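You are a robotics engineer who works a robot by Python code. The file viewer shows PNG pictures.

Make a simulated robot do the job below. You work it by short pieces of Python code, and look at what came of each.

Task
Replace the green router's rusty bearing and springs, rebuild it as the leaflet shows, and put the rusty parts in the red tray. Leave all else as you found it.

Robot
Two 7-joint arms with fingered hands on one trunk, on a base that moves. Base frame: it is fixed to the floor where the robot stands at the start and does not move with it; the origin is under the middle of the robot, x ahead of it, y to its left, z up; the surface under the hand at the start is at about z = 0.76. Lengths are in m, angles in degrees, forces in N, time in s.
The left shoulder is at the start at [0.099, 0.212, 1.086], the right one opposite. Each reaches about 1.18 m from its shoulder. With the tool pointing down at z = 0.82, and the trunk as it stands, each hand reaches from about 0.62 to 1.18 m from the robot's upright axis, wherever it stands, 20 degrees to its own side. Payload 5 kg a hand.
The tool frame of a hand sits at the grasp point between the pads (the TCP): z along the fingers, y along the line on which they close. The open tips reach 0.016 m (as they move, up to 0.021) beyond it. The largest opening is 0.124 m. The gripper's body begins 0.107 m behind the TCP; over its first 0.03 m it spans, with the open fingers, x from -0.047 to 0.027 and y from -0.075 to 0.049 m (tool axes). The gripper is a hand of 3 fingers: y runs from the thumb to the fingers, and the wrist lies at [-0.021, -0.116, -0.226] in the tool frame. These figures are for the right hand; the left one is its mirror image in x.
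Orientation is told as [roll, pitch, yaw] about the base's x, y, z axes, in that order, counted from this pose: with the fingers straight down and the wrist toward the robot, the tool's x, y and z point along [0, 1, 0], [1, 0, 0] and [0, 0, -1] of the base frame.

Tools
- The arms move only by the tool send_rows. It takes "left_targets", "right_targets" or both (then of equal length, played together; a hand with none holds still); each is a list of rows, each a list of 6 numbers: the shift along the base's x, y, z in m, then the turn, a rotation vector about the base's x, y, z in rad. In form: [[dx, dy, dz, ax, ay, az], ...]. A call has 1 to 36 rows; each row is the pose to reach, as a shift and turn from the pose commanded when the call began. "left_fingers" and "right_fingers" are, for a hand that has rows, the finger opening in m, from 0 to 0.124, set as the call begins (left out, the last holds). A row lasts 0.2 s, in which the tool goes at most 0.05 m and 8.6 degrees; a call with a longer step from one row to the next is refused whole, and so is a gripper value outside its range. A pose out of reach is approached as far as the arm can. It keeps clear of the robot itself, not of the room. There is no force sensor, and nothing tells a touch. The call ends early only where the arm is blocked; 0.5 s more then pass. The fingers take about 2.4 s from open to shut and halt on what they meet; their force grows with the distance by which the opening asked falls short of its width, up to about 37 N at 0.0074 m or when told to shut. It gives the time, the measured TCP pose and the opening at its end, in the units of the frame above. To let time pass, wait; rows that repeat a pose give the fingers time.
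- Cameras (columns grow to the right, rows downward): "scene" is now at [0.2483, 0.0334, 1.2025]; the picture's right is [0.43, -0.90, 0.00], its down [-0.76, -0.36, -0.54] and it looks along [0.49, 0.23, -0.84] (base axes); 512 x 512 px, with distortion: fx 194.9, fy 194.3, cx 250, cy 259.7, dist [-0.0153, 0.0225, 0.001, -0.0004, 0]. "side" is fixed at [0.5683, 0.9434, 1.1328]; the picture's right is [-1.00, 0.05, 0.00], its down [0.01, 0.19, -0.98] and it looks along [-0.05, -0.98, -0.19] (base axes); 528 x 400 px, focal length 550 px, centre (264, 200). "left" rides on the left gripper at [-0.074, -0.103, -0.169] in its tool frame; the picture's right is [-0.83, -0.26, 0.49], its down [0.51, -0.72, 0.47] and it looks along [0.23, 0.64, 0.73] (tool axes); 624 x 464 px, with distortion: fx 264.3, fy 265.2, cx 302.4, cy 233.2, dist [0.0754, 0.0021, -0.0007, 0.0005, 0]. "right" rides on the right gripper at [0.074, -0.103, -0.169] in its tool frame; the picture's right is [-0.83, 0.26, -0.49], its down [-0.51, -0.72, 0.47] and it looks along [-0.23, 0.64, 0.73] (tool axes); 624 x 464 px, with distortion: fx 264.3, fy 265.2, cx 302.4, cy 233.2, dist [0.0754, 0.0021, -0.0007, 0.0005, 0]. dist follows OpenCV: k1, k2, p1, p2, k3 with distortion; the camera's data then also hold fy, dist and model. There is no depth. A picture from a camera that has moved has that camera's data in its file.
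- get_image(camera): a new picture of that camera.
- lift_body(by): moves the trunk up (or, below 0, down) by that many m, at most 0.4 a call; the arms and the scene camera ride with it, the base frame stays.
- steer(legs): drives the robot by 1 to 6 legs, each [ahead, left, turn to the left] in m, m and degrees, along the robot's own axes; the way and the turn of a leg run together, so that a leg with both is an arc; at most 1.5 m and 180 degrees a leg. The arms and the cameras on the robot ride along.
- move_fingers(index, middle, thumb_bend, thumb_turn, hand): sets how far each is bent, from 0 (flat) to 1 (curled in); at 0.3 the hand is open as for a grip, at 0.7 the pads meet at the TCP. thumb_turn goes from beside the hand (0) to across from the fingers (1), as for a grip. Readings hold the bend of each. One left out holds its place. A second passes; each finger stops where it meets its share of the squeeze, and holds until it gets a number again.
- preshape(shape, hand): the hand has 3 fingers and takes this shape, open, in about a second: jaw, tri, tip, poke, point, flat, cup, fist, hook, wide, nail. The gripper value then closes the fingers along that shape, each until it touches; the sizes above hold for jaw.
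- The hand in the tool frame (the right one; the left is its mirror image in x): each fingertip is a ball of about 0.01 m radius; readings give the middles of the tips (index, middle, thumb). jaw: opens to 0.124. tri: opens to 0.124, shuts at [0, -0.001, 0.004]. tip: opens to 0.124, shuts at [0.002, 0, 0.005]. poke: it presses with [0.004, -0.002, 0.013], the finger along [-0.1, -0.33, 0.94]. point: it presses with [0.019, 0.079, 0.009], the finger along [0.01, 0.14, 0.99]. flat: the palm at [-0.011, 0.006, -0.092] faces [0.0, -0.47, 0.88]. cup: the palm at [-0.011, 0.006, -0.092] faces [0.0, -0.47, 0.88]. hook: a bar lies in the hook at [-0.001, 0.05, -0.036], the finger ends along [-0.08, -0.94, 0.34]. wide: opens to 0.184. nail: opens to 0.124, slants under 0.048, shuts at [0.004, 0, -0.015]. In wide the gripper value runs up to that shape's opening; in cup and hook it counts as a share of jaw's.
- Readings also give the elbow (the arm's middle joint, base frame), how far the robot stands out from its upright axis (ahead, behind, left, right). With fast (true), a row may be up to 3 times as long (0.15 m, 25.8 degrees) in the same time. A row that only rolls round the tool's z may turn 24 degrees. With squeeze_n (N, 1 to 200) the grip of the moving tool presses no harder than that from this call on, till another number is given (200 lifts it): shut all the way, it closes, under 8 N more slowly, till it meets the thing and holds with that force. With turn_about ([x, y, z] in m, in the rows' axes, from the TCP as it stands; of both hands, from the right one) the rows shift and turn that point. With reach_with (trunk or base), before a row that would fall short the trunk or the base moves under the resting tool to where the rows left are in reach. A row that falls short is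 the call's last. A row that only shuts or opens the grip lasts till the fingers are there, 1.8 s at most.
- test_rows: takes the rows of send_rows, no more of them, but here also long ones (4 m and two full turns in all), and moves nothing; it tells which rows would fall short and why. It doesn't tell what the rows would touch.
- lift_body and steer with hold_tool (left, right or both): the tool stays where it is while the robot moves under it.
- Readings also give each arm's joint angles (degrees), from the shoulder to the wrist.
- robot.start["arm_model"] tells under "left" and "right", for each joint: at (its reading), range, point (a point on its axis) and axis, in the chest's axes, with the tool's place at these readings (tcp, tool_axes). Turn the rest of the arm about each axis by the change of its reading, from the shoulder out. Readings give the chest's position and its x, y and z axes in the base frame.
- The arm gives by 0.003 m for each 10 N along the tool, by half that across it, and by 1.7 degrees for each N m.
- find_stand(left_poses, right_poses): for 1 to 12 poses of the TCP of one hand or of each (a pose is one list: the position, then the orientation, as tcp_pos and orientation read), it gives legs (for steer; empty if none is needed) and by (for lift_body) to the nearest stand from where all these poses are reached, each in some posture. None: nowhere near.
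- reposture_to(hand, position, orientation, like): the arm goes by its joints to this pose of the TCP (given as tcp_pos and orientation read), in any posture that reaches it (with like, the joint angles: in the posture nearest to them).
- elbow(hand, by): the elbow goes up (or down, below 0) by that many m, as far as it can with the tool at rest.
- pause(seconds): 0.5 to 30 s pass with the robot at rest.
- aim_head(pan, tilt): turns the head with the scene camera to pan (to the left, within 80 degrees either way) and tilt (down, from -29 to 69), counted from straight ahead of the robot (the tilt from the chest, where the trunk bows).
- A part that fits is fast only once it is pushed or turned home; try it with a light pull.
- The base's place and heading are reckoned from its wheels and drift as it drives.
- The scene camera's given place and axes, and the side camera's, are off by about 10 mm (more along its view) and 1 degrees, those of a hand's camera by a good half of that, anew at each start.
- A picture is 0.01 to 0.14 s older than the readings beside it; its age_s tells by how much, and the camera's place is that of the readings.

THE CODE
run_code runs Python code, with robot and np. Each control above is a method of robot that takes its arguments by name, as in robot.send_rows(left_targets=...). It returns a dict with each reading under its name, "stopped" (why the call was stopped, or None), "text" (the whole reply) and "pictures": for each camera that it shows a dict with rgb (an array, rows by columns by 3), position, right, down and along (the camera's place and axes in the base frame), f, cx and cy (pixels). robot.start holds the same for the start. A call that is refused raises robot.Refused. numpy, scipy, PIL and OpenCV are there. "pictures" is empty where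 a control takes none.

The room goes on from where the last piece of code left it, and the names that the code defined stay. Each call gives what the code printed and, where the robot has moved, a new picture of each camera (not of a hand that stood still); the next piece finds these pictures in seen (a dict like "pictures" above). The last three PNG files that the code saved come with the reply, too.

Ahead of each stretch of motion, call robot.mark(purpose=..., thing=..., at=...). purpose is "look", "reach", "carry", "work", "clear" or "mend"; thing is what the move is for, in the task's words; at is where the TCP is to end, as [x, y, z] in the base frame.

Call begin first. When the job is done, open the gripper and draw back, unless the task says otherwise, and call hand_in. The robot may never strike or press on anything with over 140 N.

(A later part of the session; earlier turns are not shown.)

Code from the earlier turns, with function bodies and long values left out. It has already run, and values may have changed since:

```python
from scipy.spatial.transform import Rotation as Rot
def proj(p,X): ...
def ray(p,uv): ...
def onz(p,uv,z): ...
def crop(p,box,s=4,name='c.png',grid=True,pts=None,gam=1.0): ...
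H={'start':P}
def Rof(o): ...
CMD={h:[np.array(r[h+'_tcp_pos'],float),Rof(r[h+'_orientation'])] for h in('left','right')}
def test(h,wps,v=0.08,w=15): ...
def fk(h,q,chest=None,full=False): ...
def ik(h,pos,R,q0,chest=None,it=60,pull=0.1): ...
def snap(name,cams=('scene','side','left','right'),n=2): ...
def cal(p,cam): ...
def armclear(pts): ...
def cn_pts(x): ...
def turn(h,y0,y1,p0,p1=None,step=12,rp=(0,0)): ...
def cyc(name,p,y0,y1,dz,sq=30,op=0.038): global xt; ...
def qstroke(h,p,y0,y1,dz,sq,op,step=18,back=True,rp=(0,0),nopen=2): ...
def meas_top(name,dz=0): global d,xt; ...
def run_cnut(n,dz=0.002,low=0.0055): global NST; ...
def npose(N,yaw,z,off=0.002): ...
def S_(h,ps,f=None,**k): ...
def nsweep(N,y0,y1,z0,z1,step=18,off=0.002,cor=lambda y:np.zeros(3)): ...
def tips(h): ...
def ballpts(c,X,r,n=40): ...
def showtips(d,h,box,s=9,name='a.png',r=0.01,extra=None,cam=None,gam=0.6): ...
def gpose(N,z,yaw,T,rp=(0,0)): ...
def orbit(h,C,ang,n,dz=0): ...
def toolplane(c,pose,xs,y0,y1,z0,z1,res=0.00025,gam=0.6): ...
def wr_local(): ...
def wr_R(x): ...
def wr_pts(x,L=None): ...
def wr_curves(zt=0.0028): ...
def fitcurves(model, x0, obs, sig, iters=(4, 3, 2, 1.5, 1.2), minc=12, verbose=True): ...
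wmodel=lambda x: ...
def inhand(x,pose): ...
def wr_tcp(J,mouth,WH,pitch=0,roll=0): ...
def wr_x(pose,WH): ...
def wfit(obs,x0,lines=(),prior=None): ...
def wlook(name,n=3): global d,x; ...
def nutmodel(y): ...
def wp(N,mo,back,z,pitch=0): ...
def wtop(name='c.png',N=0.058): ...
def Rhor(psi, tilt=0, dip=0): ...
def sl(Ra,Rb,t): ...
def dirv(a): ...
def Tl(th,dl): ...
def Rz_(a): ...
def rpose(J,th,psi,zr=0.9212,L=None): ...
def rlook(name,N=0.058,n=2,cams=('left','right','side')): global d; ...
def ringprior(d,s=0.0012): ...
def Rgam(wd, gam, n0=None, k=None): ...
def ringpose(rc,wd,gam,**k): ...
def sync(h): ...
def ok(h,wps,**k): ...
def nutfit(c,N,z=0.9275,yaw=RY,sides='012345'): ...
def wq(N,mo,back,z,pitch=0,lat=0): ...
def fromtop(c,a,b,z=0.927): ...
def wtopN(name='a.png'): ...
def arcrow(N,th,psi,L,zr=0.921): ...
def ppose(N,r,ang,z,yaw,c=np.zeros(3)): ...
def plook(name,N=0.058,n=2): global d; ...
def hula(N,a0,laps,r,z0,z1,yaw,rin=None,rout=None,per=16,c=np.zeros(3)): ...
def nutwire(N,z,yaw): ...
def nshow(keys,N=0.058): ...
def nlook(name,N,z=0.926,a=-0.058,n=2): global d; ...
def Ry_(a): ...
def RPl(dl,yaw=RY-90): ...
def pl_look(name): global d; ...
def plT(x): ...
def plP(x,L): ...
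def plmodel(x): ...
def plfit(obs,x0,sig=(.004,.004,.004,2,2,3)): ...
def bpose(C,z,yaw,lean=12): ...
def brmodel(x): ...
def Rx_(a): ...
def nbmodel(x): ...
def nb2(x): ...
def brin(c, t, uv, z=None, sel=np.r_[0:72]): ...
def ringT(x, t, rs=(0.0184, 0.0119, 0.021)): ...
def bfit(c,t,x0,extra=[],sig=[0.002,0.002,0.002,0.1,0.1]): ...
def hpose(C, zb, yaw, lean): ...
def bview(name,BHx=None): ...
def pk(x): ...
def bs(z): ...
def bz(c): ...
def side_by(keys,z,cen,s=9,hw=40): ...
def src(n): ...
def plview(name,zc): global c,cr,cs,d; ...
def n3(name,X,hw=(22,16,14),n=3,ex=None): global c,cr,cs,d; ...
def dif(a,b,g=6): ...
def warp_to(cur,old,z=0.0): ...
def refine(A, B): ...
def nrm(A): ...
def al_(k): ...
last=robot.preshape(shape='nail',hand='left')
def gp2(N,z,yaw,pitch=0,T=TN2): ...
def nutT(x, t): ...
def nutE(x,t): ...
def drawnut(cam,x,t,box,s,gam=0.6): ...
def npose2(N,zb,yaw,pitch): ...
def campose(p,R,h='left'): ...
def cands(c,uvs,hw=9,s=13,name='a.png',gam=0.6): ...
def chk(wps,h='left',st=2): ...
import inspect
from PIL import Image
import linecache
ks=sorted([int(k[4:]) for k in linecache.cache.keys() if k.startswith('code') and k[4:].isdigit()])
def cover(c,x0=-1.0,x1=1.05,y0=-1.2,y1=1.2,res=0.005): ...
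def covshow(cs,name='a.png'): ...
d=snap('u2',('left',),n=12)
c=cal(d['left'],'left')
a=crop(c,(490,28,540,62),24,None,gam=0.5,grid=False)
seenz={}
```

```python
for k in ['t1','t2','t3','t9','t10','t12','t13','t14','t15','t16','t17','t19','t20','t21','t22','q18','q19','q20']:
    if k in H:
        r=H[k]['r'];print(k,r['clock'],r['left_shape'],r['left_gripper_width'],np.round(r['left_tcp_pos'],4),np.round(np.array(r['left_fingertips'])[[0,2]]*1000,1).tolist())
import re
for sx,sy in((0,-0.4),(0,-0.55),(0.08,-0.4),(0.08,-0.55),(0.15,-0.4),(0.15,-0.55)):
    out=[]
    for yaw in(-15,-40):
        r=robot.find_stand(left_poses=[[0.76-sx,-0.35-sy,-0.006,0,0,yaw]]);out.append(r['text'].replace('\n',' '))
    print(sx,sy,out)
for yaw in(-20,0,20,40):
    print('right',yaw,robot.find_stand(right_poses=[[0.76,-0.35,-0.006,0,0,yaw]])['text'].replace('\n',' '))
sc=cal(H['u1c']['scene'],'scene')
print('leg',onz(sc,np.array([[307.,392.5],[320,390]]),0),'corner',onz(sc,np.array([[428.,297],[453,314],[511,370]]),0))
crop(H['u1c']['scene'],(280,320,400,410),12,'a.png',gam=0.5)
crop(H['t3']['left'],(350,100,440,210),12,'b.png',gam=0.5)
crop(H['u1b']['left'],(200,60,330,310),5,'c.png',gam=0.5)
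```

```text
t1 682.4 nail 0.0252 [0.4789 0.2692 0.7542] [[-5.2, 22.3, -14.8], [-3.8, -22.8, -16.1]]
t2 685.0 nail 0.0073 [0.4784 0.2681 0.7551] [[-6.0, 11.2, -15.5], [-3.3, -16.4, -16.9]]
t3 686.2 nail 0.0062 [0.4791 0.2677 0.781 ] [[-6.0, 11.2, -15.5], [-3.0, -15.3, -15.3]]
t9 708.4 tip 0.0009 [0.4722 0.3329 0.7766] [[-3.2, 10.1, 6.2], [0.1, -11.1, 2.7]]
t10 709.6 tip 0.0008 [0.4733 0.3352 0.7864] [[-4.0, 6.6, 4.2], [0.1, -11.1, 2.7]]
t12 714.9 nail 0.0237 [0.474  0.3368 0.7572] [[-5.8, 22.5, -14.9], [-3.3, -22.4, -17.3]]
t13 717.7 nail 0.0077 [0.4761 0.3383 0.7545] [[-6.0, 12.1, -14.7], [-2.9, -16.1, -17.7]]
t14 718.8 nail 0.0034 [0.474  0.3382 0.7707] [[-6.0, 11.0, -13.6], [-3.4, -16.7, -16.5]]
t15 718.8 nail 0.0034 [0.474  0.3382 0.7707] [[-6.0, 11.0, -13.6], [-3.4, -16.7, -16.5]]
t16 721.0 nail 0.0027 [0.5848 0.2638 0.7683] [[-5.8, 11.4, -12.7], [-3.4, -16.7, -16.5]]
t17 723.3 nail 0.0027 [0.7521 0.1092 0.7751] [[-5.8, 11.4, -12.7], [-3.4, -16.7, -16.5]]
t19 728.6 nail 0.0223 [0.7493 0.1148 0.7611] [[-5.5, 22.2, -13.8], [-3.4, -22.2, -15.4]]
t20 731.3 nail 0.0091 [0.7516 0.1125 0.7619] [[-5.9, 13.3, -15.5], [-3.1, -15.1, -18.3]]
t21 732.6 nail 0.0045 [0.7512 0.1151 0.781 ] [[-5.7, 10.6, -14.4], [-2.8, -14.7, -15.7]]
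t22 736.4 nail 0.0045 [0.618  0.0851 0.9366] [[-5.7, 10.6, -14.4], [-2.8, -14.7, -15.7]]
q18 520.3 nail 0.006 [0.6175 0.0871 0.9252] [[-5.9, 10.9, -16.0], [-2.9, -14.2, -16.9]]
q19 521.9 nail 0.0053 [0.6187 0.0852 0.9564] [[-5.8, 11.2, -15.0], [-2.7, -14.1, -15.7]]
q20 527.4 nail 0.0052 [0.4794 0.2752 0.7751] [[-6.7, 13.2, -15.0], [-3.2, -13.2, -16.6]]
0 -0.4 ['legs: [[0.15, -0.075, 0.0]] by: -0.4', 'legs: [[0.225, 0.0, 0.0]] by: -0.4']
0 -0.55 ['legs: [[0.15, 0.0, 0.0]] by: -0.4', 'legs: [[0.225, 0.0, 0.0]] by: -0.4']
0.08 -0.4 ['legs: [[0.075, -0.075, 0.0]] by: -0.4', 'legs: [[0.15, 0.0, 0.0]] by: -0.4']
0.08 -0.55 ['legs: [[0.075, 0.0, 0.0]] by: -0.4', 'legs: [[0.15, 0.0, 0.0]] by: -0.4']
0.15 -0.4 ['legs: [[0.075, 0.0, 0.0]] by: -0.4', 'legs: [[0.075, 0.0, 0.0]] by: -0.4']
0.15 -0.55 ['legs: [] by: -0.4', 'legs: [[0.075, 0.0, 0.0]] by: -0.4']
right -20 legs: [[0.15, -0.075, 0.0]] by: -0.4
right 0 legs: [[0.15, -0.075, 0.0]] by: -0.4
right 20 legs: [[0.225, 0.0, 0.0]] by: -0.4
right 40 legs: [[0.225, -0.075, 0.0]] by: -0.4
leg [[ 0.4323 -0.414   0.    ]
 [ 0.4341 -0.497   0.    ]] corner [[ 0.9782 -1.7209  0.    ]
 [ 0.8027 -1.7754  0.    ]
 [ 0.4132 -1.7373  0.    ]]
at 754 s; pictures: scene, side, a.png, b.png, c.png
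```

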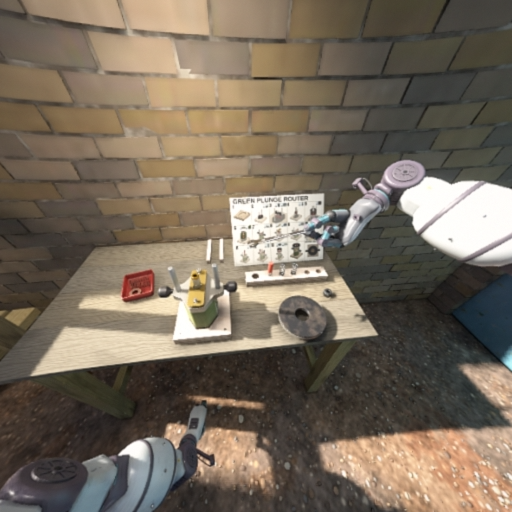

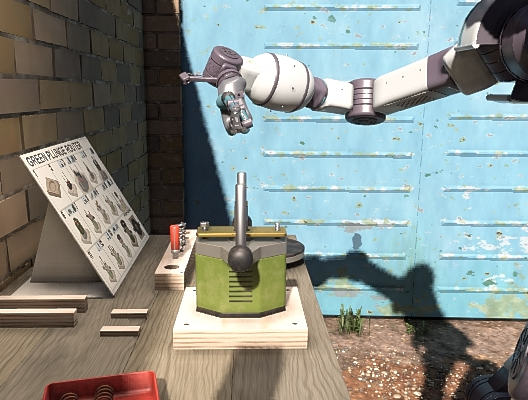

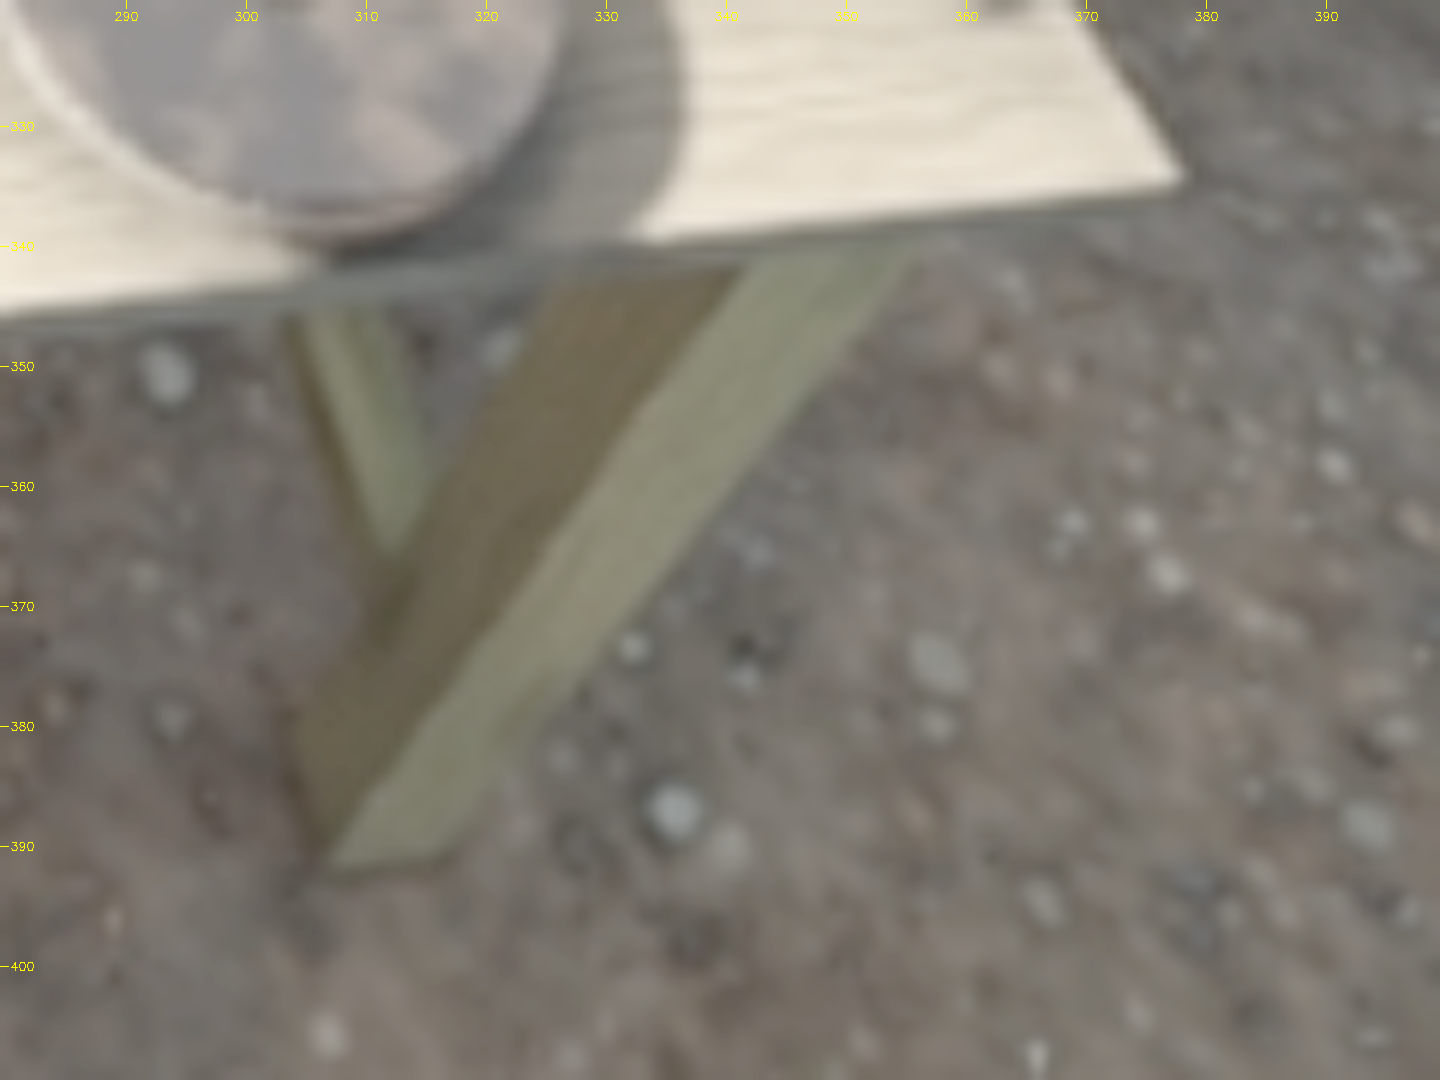

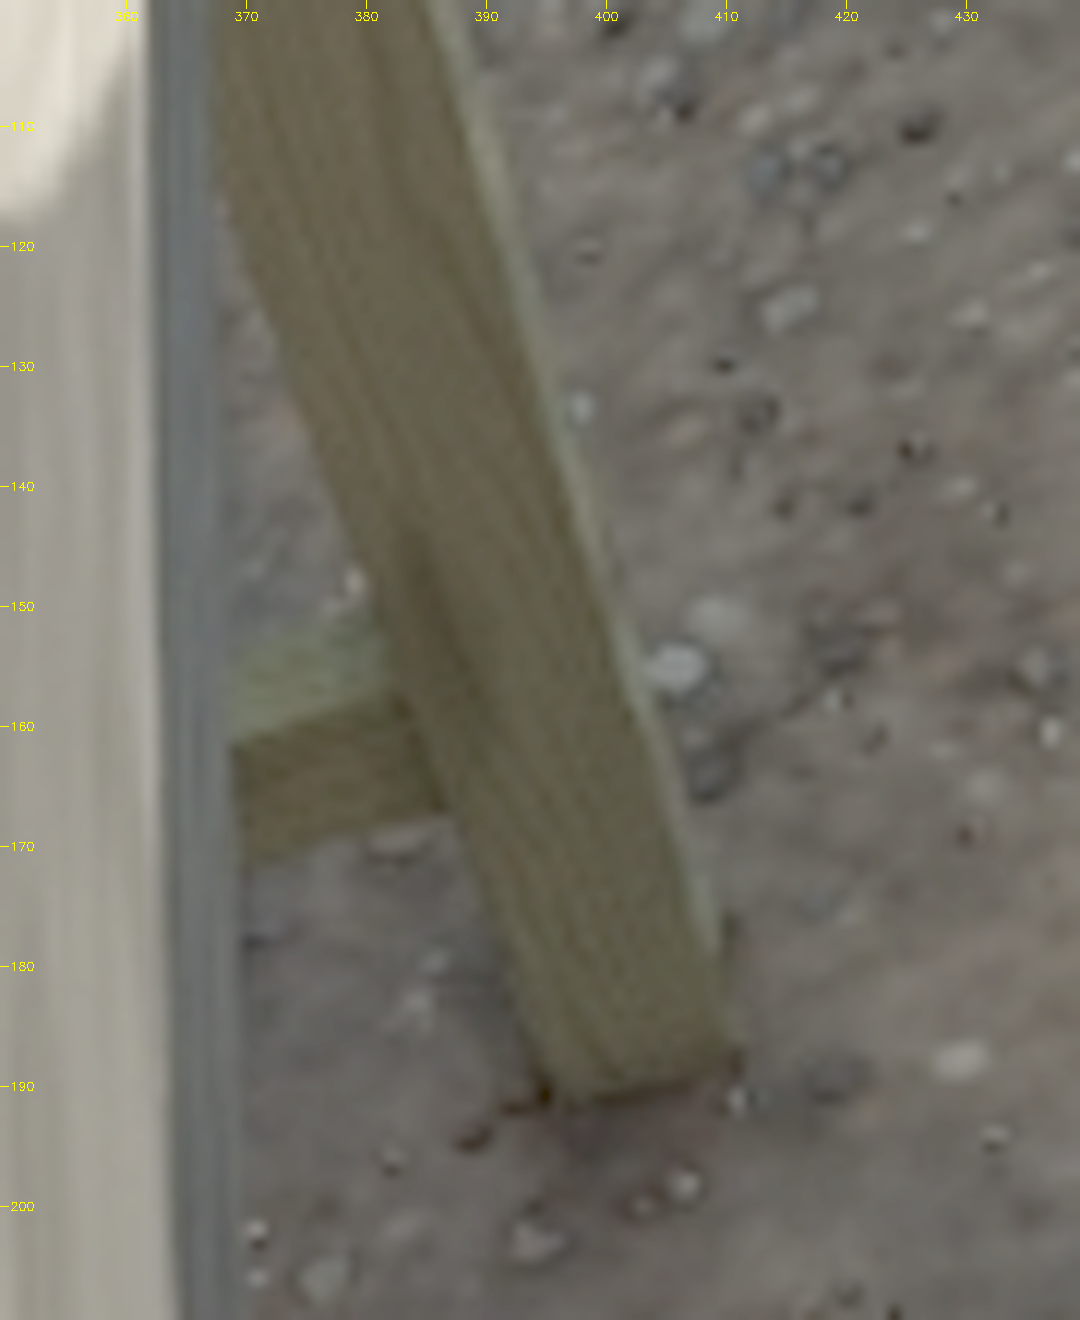

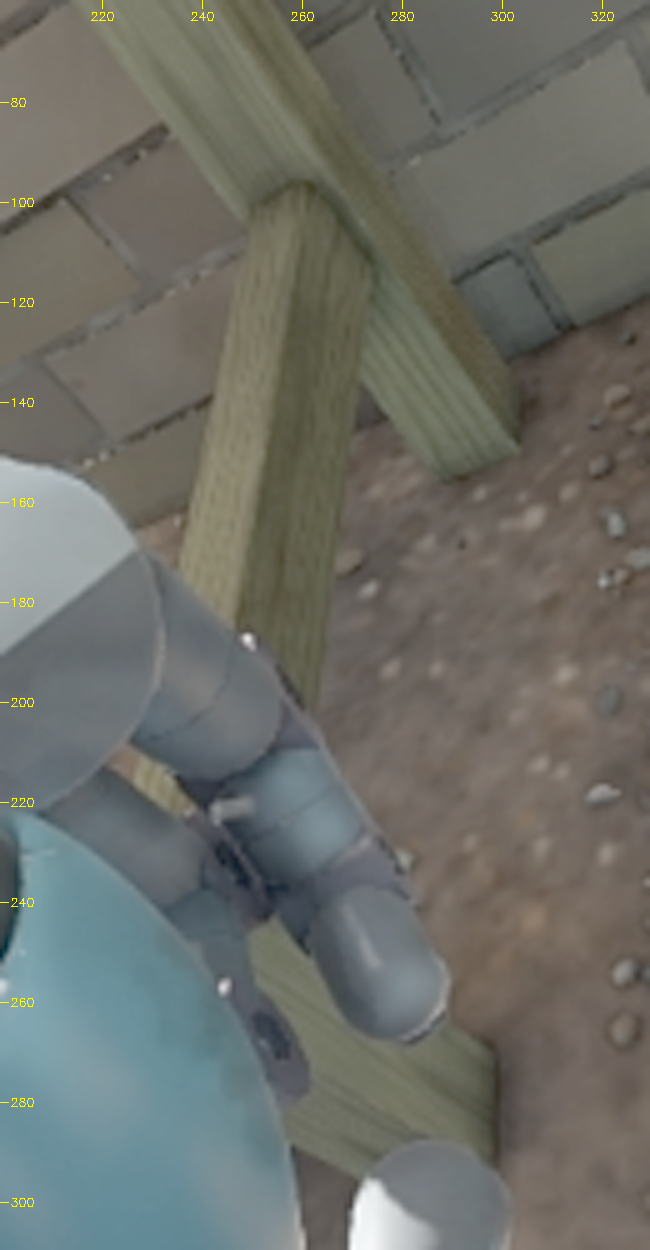

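```python
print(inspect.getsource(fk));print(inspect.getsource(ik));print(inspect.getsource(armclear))
am=robot.start['arm_model']['left'];print(am)
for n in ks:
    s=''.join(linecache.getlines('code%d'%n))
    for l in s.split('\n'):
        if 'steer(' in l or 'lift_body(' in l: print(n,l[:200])
def fs(x,y,z,o,h='left'):
    return robot.find_stand(**{h+'_poses':[[x,y,z]+list(o)]})['text'].replace('\n',' ')
for o in([0,0,10],[0,0,-15],[0,-20,-15],[0,-45,-15]):
    print(o,[(x,fs(x,0.15,0.0,o)) for x in(0.55,0.60,0.65,0.70,0.76,0.82)])
```

```text
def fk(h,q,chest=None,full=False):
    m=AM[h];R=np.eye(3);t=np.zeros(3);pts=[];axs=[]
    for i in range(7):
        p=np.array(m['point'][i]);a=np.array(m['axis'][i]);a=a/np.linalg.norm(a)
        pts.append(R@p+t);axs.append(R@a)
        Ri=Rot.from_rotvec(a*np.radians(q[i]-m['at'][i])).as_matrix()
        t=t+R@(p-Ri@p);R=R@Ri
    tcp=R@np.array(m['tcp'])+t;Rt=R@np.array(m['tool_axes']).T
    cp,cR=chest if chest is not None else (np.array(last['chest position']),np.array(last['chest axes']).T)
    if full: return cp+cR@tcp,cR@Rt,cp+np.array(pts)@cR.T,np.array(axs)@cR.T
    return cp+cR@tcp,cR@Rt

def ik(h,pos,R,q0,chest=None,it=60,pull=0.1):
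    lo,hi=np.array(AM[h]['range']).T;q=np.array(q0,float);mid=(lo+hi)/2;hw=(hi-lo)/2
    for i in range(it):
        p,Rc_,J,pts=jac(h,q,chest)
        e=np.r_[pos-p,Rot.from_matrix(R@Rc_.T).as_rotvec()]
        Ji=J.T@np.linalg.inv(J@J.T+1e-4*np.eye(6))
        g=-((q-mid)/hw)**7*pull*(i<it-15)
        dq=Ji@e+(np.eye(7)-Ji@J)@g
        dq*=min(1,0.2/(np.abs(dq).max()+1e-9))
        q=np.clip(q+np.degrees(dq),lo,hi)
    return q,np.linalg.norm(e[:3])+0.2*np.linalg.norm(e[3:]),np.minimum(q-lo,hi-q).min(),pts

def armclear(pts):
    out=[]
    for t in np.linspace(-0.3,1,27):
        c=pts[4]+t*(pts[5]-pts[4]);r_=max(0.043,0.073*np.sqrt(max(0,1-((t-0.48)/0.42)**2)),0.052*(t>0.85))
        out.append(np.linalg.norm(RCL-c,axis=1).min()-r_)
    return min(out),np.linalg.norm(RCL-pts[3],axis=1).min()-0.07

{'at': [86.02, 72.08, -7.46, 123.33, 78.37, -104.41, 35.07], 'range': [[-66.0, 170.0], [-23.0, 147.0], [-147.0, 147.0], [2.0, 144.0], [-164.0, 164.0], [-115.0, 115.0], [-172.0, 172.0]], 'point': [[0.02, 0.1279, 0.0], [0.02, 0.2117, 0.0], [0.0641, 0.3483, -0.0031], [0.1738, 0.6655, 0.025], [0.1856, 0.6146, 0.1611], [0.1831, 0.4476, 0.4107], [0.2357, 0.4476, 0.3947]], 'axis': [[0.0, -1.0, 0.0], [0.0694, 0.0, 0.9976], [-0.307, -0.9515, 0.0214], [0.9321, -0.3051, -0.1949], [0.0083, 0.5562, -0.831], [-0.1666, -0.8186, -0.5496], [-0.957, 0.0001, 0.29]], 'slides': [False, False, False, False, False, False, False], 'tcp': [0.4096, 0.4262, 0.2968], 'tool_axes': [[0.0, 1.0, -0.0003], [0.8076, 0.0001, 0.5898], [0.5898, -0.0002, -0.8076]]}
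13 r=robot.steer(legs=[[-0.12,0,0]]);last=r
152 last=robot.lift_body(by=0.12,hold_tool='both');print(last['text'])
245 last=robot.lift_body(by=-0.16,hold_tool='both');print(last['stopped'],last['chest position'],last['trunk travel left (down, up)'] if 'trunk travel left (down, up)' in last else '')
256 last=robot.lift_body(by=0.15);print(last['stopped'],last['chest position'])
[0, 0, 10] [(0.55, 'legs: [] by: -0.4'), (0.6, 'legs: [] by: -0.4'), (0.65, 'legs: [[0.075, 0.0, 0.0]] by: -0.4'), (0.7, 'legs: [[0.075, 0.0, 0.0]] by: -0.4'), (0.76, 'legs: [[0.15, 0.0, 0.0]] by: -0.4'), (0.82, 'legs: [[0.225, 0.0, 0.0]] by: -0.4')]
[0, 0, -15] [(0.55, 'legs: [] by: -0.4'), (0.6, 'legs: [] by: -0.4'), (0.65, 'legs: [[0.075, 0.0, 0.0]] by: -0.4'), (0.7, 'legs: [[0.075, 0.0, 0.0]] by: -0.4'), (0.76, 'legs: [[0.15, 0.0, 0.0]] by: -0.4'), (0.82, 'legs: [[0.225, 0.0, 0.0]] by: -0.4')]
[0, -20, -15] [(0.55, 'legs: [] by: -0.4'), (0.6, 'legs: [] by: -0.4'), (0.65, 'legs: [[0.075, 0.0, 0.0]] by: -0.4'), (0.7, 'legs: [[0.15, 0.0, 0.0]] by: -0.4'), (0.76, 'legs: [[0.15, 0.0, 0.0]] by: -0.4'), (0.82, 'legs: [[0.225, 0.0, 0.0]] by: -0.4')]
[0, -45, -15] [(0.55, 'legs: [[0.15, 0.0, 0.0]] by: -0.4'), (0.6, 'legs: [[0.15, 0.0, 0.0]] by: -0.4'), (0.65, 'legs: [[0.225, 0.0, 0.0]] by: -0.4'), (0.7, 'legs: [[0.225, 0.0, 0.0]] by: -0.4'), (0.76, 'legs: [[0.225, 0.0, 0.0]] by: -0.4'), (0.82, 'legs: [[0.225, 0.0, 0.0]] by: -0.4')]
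at 754 s; pictures: scene, side
```

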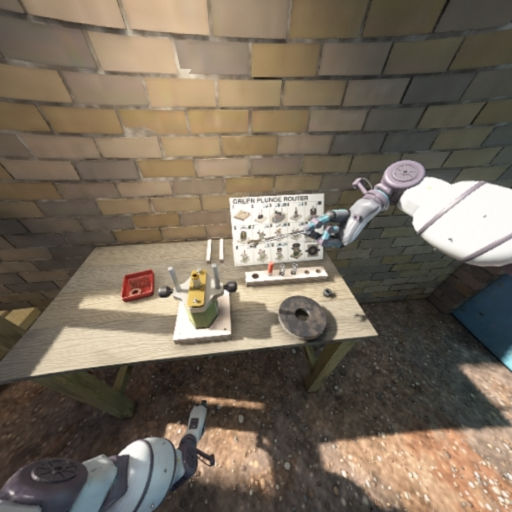

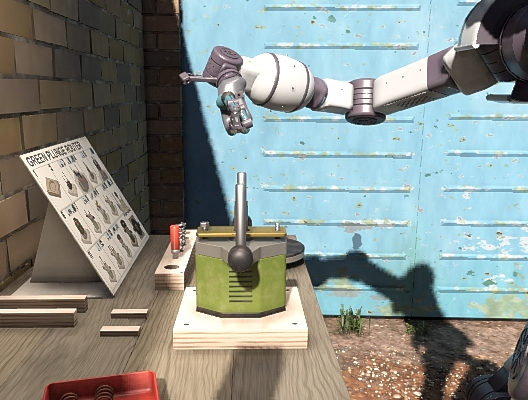

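```python
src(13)
def chestp(bx,by_,z,yaw=0):
    drop=1.379-z;bow=36.3*(drop/0.285)**0.37;x=0.083+(drop-0.285)*0.13
    Rb_=Rot.from_euler('z',yaw,degrees=True).as_matrix()
    return np.array([bx,by_,0])+Rb_@np.array([x,0,z]),Rb_@Rot.from_euler('y',bow,degrees=True).as_matrix()
q0=np.array(last['left_joint angles'])
for bx,by_ in((-0.089,-0.45),(0.0,-0.45),(0.0,-0.35)):
    ch=chestp(bx,by_,0.83)
    for yaw in(0,-20,-40,-60):
        q=q0.copy()
        for s in np.linspace(0,1,8):
            p=np.array([0.4,0.17+by_,0.15])*(1-s)+s*np.array([0.76,-0.35,-0.006])
            q,e,m,pts=ik('left',p,Rof([0,0,yaw*s]),q,chest=ch,it=40)
        print(bx,by_,yaw,'e',round(e,4),'m',round(m),q.round(),'sh',pts[1].round(2),'el',pts[3].round(2),'wr',pts[5].round(2))
t=robot.test_rows(left_targets=[[0.2,0,-0.2,0,0.17,0]]);print(t['text'])
t=robot.test_rows(left_targets=[[0.3,0,-0.2,0,0.17,0]]);print(t['text'])
t=robot.test_rows(left_targets=[[0.36,0,-0.2,0,0.17,0]]);print(t['text'])
t=robot.test_rows(left_targets=[[0.40,0,-0.2,0,0.17,0]]);print(t['text'])
```

```text
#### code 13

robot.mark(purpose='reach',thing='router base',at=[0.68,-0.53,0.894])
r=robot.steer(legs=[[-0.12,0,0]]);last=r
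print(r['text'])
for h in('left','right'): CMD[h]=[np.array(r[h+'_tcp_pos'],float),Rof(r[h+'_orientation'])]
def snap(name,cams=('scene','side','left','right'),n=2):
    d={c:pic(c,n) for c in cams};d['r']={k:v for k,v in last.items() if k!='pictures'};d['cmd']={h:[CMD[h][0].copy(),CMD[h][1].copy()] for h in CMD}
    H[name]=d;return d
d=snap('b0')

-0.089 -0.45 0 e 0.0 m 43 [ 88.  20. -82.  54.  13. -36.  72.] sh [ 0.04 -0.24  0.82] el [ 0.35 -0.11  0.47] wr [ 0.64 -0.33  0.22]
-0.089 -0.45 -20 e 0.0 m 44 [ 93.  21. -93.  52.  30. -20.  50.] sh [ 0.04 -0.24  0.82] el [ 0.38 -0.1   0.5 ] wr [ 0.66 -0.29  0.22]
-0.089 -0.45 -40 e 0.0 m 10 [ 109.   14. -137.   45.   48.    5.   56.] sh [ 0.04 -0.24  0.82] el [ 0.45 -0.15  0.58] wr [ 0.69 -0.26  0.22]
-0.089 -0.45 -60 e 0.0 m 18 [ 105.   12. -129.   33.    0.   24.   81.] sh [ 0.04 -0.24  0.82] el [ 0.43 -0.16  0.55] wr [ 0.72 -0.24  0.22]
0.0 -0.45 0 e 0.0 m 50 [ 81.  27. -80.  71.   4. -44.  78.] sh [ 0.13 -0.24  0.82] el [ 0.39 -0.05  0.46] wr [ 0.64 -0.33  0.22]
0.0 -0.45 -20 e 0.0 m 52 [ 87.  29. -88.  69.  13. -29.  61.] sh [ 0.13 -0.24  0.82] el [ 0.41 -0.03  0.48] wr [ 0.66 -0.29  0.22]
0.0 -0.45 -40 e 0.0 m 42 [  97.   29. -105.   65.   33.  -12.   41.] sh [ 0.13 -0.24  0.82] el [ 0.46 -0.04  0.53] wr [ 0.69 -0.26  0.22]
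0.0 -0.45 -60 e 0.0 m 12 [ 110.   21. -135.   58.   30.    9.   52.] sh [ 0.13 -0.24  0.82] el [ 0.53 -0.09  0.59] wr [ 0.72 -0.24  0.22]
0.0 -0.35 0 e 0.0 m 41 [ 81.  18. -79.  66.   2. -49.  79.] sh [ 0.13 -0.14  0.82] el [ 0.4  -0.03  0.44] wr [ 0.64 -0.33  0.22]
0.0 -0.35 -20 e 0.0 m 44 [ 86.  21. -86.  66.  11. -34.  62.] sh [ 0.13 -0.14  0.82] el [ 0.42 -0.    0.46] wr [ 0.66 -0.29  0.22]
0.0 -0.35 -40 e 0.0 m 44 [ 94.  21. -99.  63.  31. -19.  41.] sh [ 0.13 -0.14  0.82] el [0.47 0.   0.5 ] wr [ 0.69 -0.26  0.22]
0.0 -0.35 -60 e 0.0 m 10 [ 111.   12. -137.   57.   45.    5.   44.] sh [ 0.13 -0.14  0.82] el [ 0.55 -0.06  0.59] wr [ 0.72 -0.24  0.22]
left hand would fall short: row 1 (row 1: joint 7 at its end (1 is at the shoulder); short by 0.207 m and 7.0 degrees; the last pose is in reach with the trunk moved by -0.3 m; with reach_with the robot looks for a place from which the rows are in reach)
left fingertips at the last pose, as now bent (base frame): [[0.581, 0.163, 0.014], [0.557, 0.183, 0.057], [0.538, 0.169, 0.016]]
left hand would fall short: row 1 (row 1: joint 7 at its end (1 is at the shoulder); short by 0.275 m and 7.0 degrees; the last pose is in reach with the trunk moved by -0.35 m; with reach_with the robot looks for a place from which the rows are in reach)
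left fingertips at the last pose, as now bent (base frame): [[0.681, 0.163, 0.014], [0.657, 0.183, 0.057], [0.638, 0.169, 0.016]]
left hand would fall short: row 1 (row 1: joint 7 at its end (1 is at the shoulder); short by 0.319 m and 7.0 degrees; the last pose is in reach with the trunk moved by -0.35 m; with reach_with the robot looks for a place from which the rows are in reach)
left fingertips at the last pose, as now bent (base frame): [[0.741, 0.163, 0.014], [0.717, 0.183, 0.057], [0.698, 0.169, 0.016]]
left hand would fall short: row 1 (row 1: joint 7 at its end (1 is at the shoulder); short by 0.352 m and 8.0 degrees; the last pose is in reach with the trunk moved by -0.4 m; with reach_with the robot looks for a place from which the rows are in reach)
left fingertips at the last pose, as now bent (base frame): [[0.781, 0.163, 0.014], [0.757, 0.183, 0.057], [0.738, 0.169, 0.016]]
at 754 s; pictures: scene, side
```

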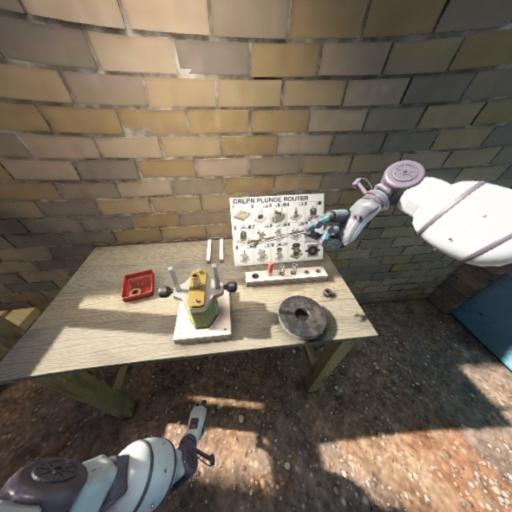

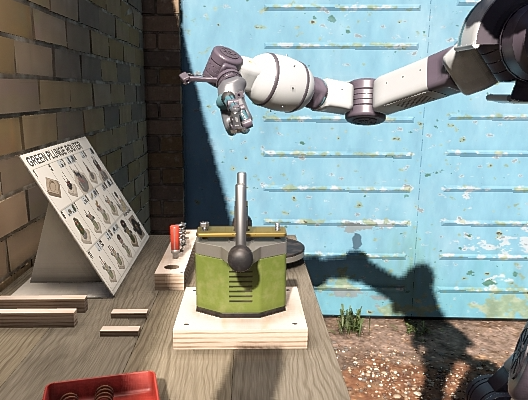

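```python
robot.mark(purpose='look',thing='floor to the right of the bench',at=[0.36,0.17,0.20])
last=robot.aim_head(pan=-62,tilt=55)
d=snap('u3',('scene','right'),3)
Image.fromarray(d['scene']['rgb'].astype(np.uint8)).resize((1280,1280),Image.LANCZOS).save('a.png')
Image.fromarray(np.vstack([d['right']['rgb'],H['u0']['left']['rgb']]).astype(np.uint8)).resize((1061,1578),Image.LANCZOS).save('b.png')
sh=np.array([0.04,-0.45,0])
for h in('left','right'):
    q=np.array(last[h+'_joint angles']);p,R=CMD[h]
    for z in np.linspace(1.243,0.83,6):
        q,e,m,pts=ik(h,p+sh,R,q,chest=chestp(-0.049,-0.453,z),it=30);print(h,round(z,2),round(e,4),round(m),q.round(),'el',pts[3].round(2),'wr',pts[5].round(2))
sc=cal(H['u1c']['scene'],'scene');print('bench corner',onz(sc,np.array([[378.,334.5],[368.5,321]]),0.76))
```

```text
left 1.24 0.0 31 [  48.   24. -104.   52.  -51.  -44.  141.] el [ 0.18 -0.08  0.81] wr [ 0.25 -0.25  0.4 ]
left 1.16 0.0 48 [ 52.  35. -97.  75. -45. -48. 124.] el [0.17 0.01 0.76] wr [ 0.25 -0.25  0.4 ]
left 1.08 0.0 52 [ 55.  43. -92.  92. -40. -52. 113.] el [0.17 0.06 0.71] wr [ 0.25 -0.25  0.4 ]
left 1.0 0.0 38 [ 57.  50. -88. 106. -35. -57. 104.] el [0.16 0.1  0.66] wr [ 0.25 -0.25  0.4 ]
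left 0.91 0.0 25 [ 59.  56. -85. 119. -31. -62.  98.] el [0.16 0.13 0.61] wr [ 0.25 -0.25  0.4 ]
left 0.83 0.0 13 [ 61.  61. -82. 131. -27. -67.  92.] el [0.16 0.16 0.56] wr [ 0.25 -0.25  0.4 ]
right 1.24 0.0 28 [ 81.  65. -47.  99. -46.  87. -55.] el [ 0.23 -1.09  1.12] wr [ 0.63 -0.92  1.19]
right 1.16 0.0 26 [ 93.  65. -45. 101. -42.  89. -48.] el [ 0.25 -1.09  1.06] wr [ 0.63 -0.92  1.19]
right 1.08 0.0 23 [105.  65. -44. 100. -39.  92. -41.] el [ 0.27 -1.09  1.  ] wr [ 0.63 -0.92  1.19]
right 1.0 0.0 19 [117.  63. -45.  98. -36.  96. -34.] el [ 0.3  -1.08  0.95] wr [ 0.63 -0.92  1.19]
right 0.91 0.0 16 [129.  60. -45.  94. -33.  99. -27.] el [ 0.33 -1.07  0.9 ] wr [ 0.63 -0.92  1.19]
right 0.83 0.0 12 [141.  56. -46.  88. -31. 103. -21.] el [ 0.37 -1.05  0.86] wr [ 0.63 -0.92  1.19]
bench corner [[ 0.4013 -0.4903  0.76  ]
 [ 0.4519 -0.4884  0.76  ]]
at 756 s; pictures: scene, side, a.png, b.png
```

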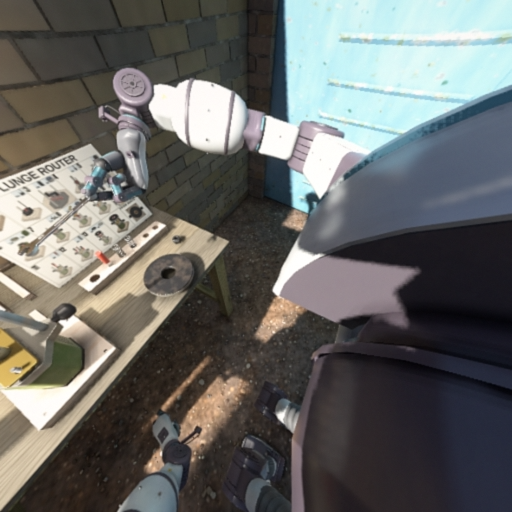

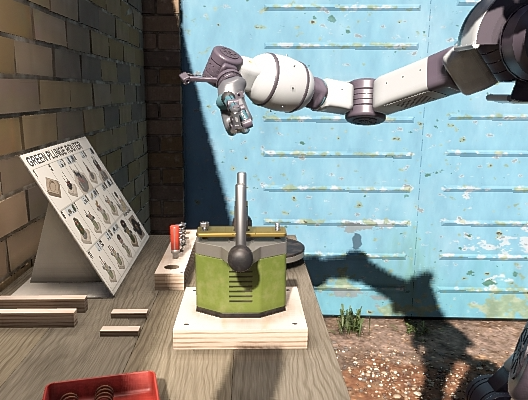

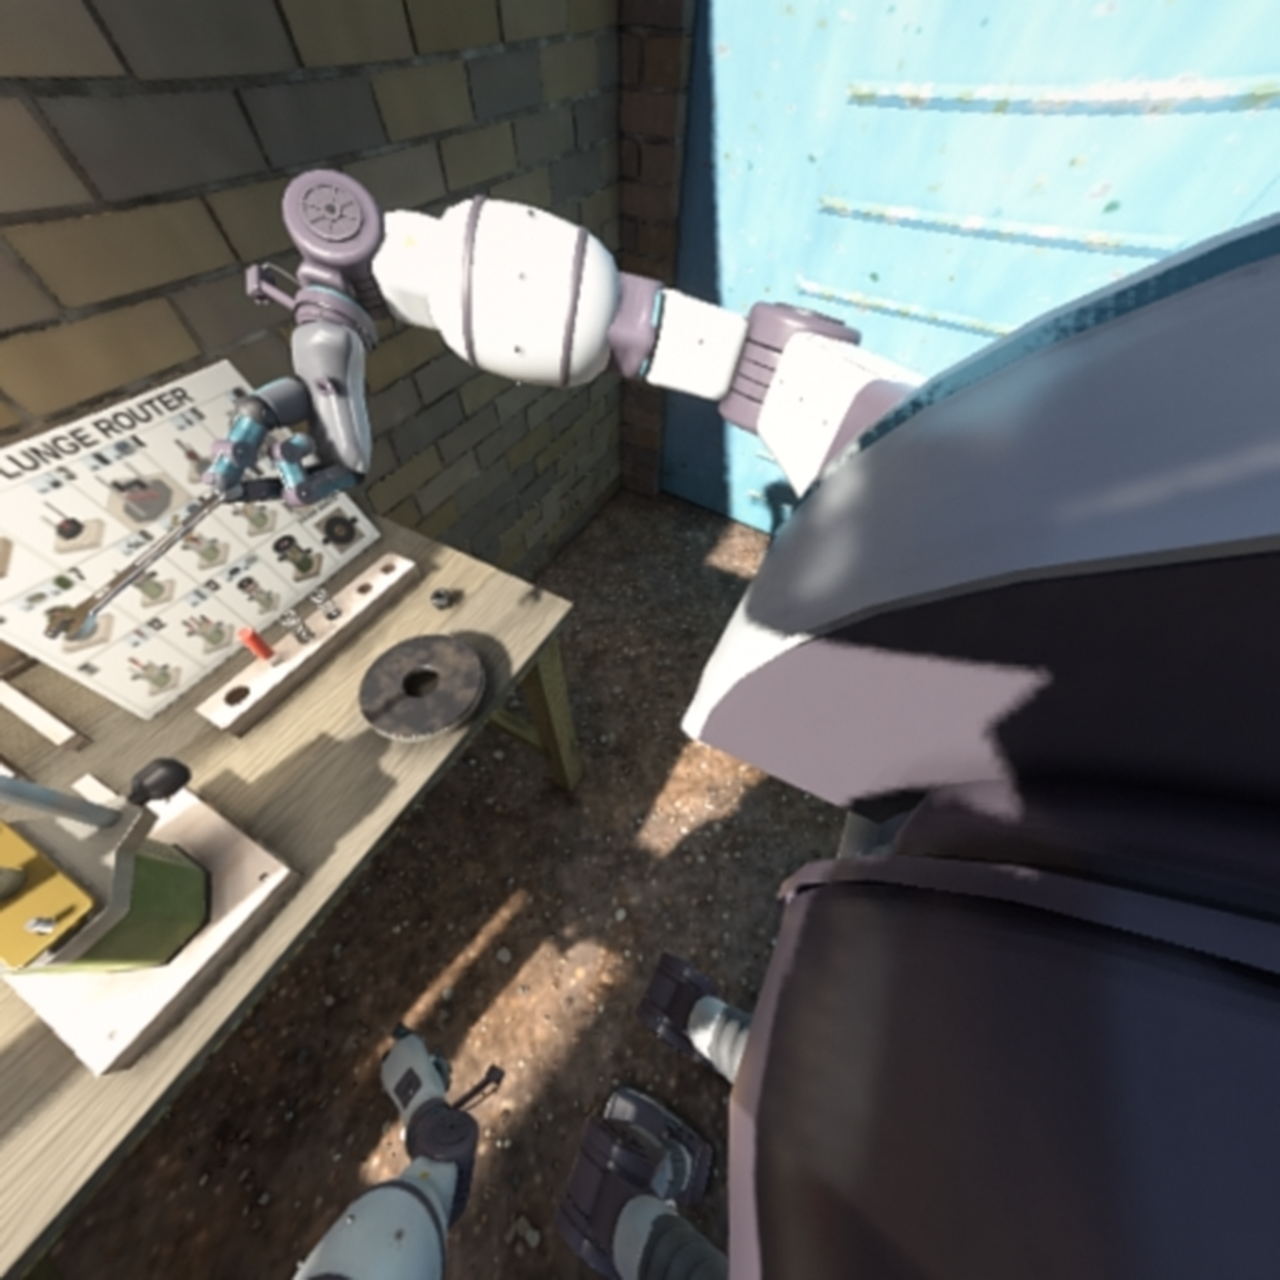

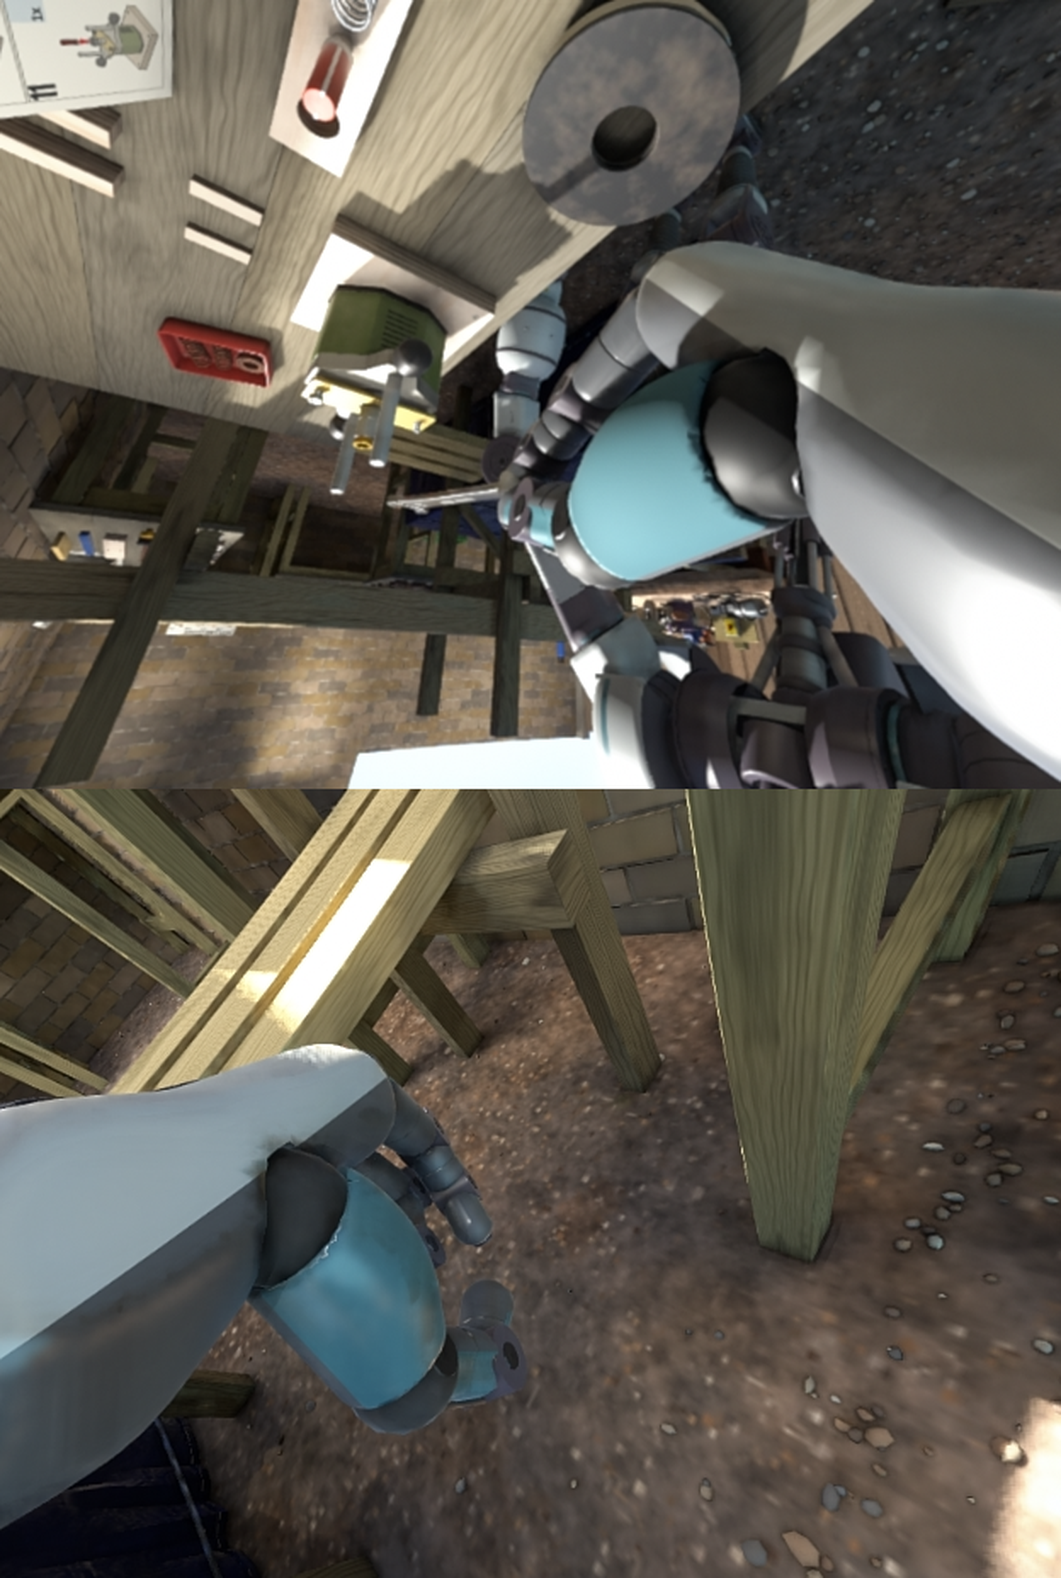

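```python
BASE0=np.array(last['robot x, y, heading'],float)
robot.mark(purpose='mend',thing='dropped stud nut',at=[0.40,-0.28,0.20])
last=robot.steer(legs=[[0.04,-0.45,0]]);print(last['stopped'],last['robot x, y, heading'],last['left_tcp_pos'],last['right_tcp_pos'],last['right_gripper_width'])
sync('left');sync('right')
last=robot.aim_head(pan=20,tilt=50)
d=snap('u4',('left','scene'),n=6);c=cal(d['left'],'left');d['leftc']=c
m=proj(c,np.array([0.762,-0.352,0.003]))[0].round().astype(int);print(m)
crop(c,(m[0]-30,m[1]-24,m[0]+30,m[1]+24),20,'a.png',gam=0.5)
```

```text
None [-0.0517, -0.4485, -0.1] [0.395, -0.2771, 0.1987] [0.5914, -0.6815, 1.0948] 0.0
[328 190]
at 763 s; pictures: scene, right, left, side, a.png
```

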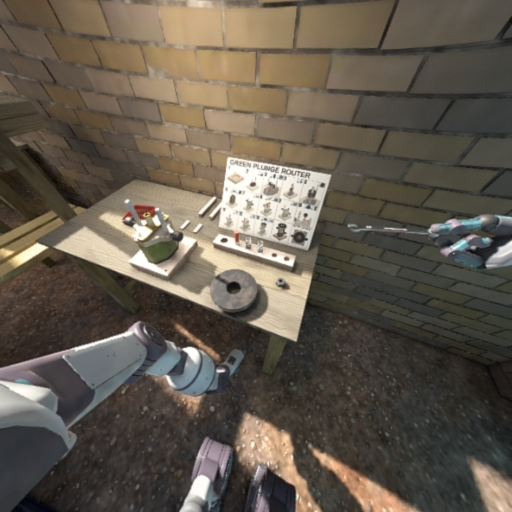

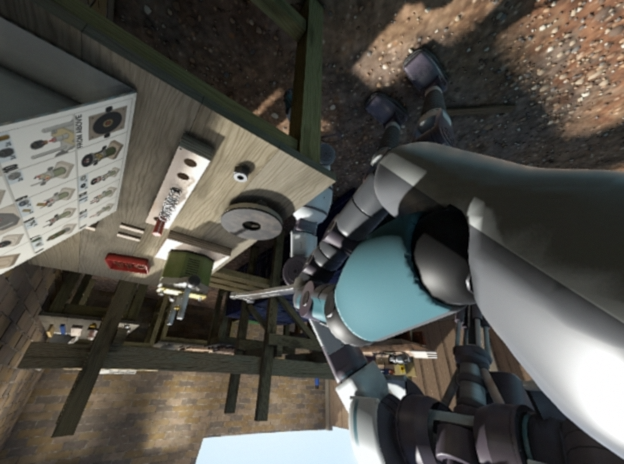

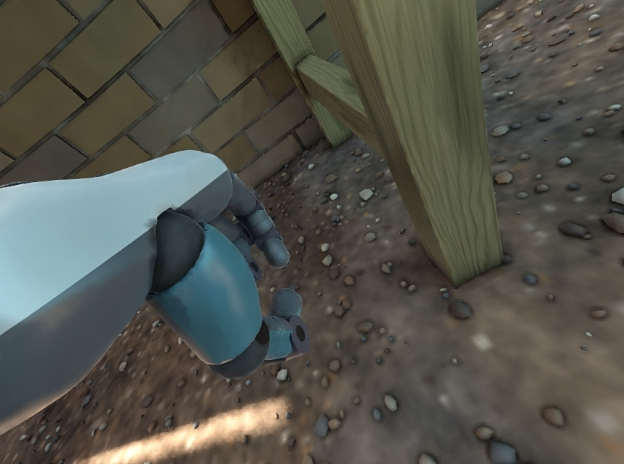

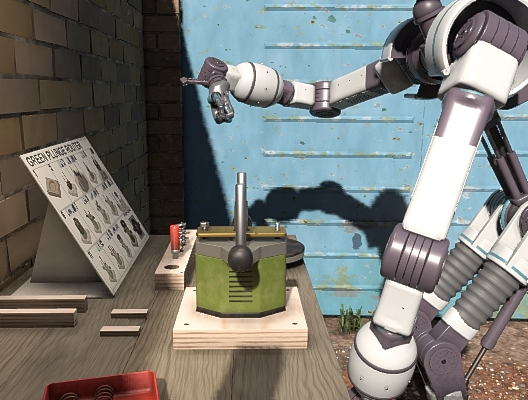

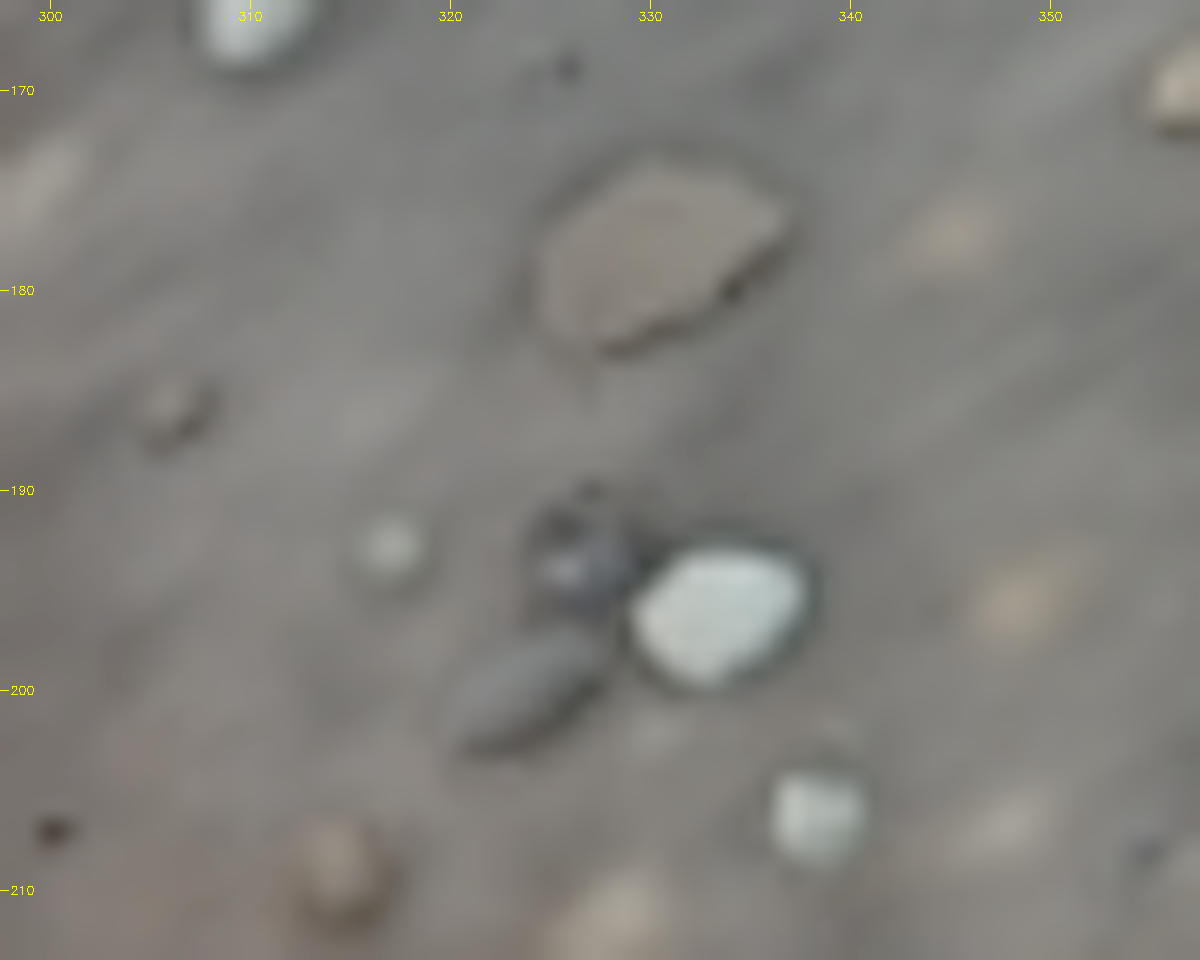

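```python
NX=onz(c,np.array([[326.6,193.2]]),0.005)[0];print('nut',NX)
print('legs',onz(c,np.array([[456.,287],[502,264],[334,147],[352,134]]),0))
def ony(c,uv,y):
    r=ray(c,np.array(uv,float));r=np.atleast_2d(r);return c['position']+r*((y-c['position'][1])/r[:,1])[:,None]
def onx(c,uv,x):
    r=ray(c,np.array(uv,float));r=np.atleast_2d(r);return c['position']+r*((x-c['position'][0])/r[:,0])[:,None]
crop(c,(280,30,400,170),7,'a.png',gam=0.6)
d=snap('u4r',('right',),n=6);cr=cal(d['right'],'right')
crop(cr,(330,0,624,180),5,'b.png',gam=0.5)
print(onz(cr,np.array([[450.,110],[512,105]]),0),last['stands out'])
crop(cr,(0,0,340,200),4,'c.png',gam=0.45)
```

```text
nut [ 0.7524 -0.3458  0.005 ]
legs [[ 0.4269 -0.4117  0.    ]
 [ 0.425  -0.4681  0.    ]
 [ 0.9169 -0.4296  0.    ]
 [ 0.915  -0.4851  0.    ]]
[[-0.2946 -0.5055  0.    ]
 [-0.4905 -0.6648  0.    ]] [0.787, 0.261, 0.451, 0.718]
at 763 s; pictures: a.png, b.png, c.png
```

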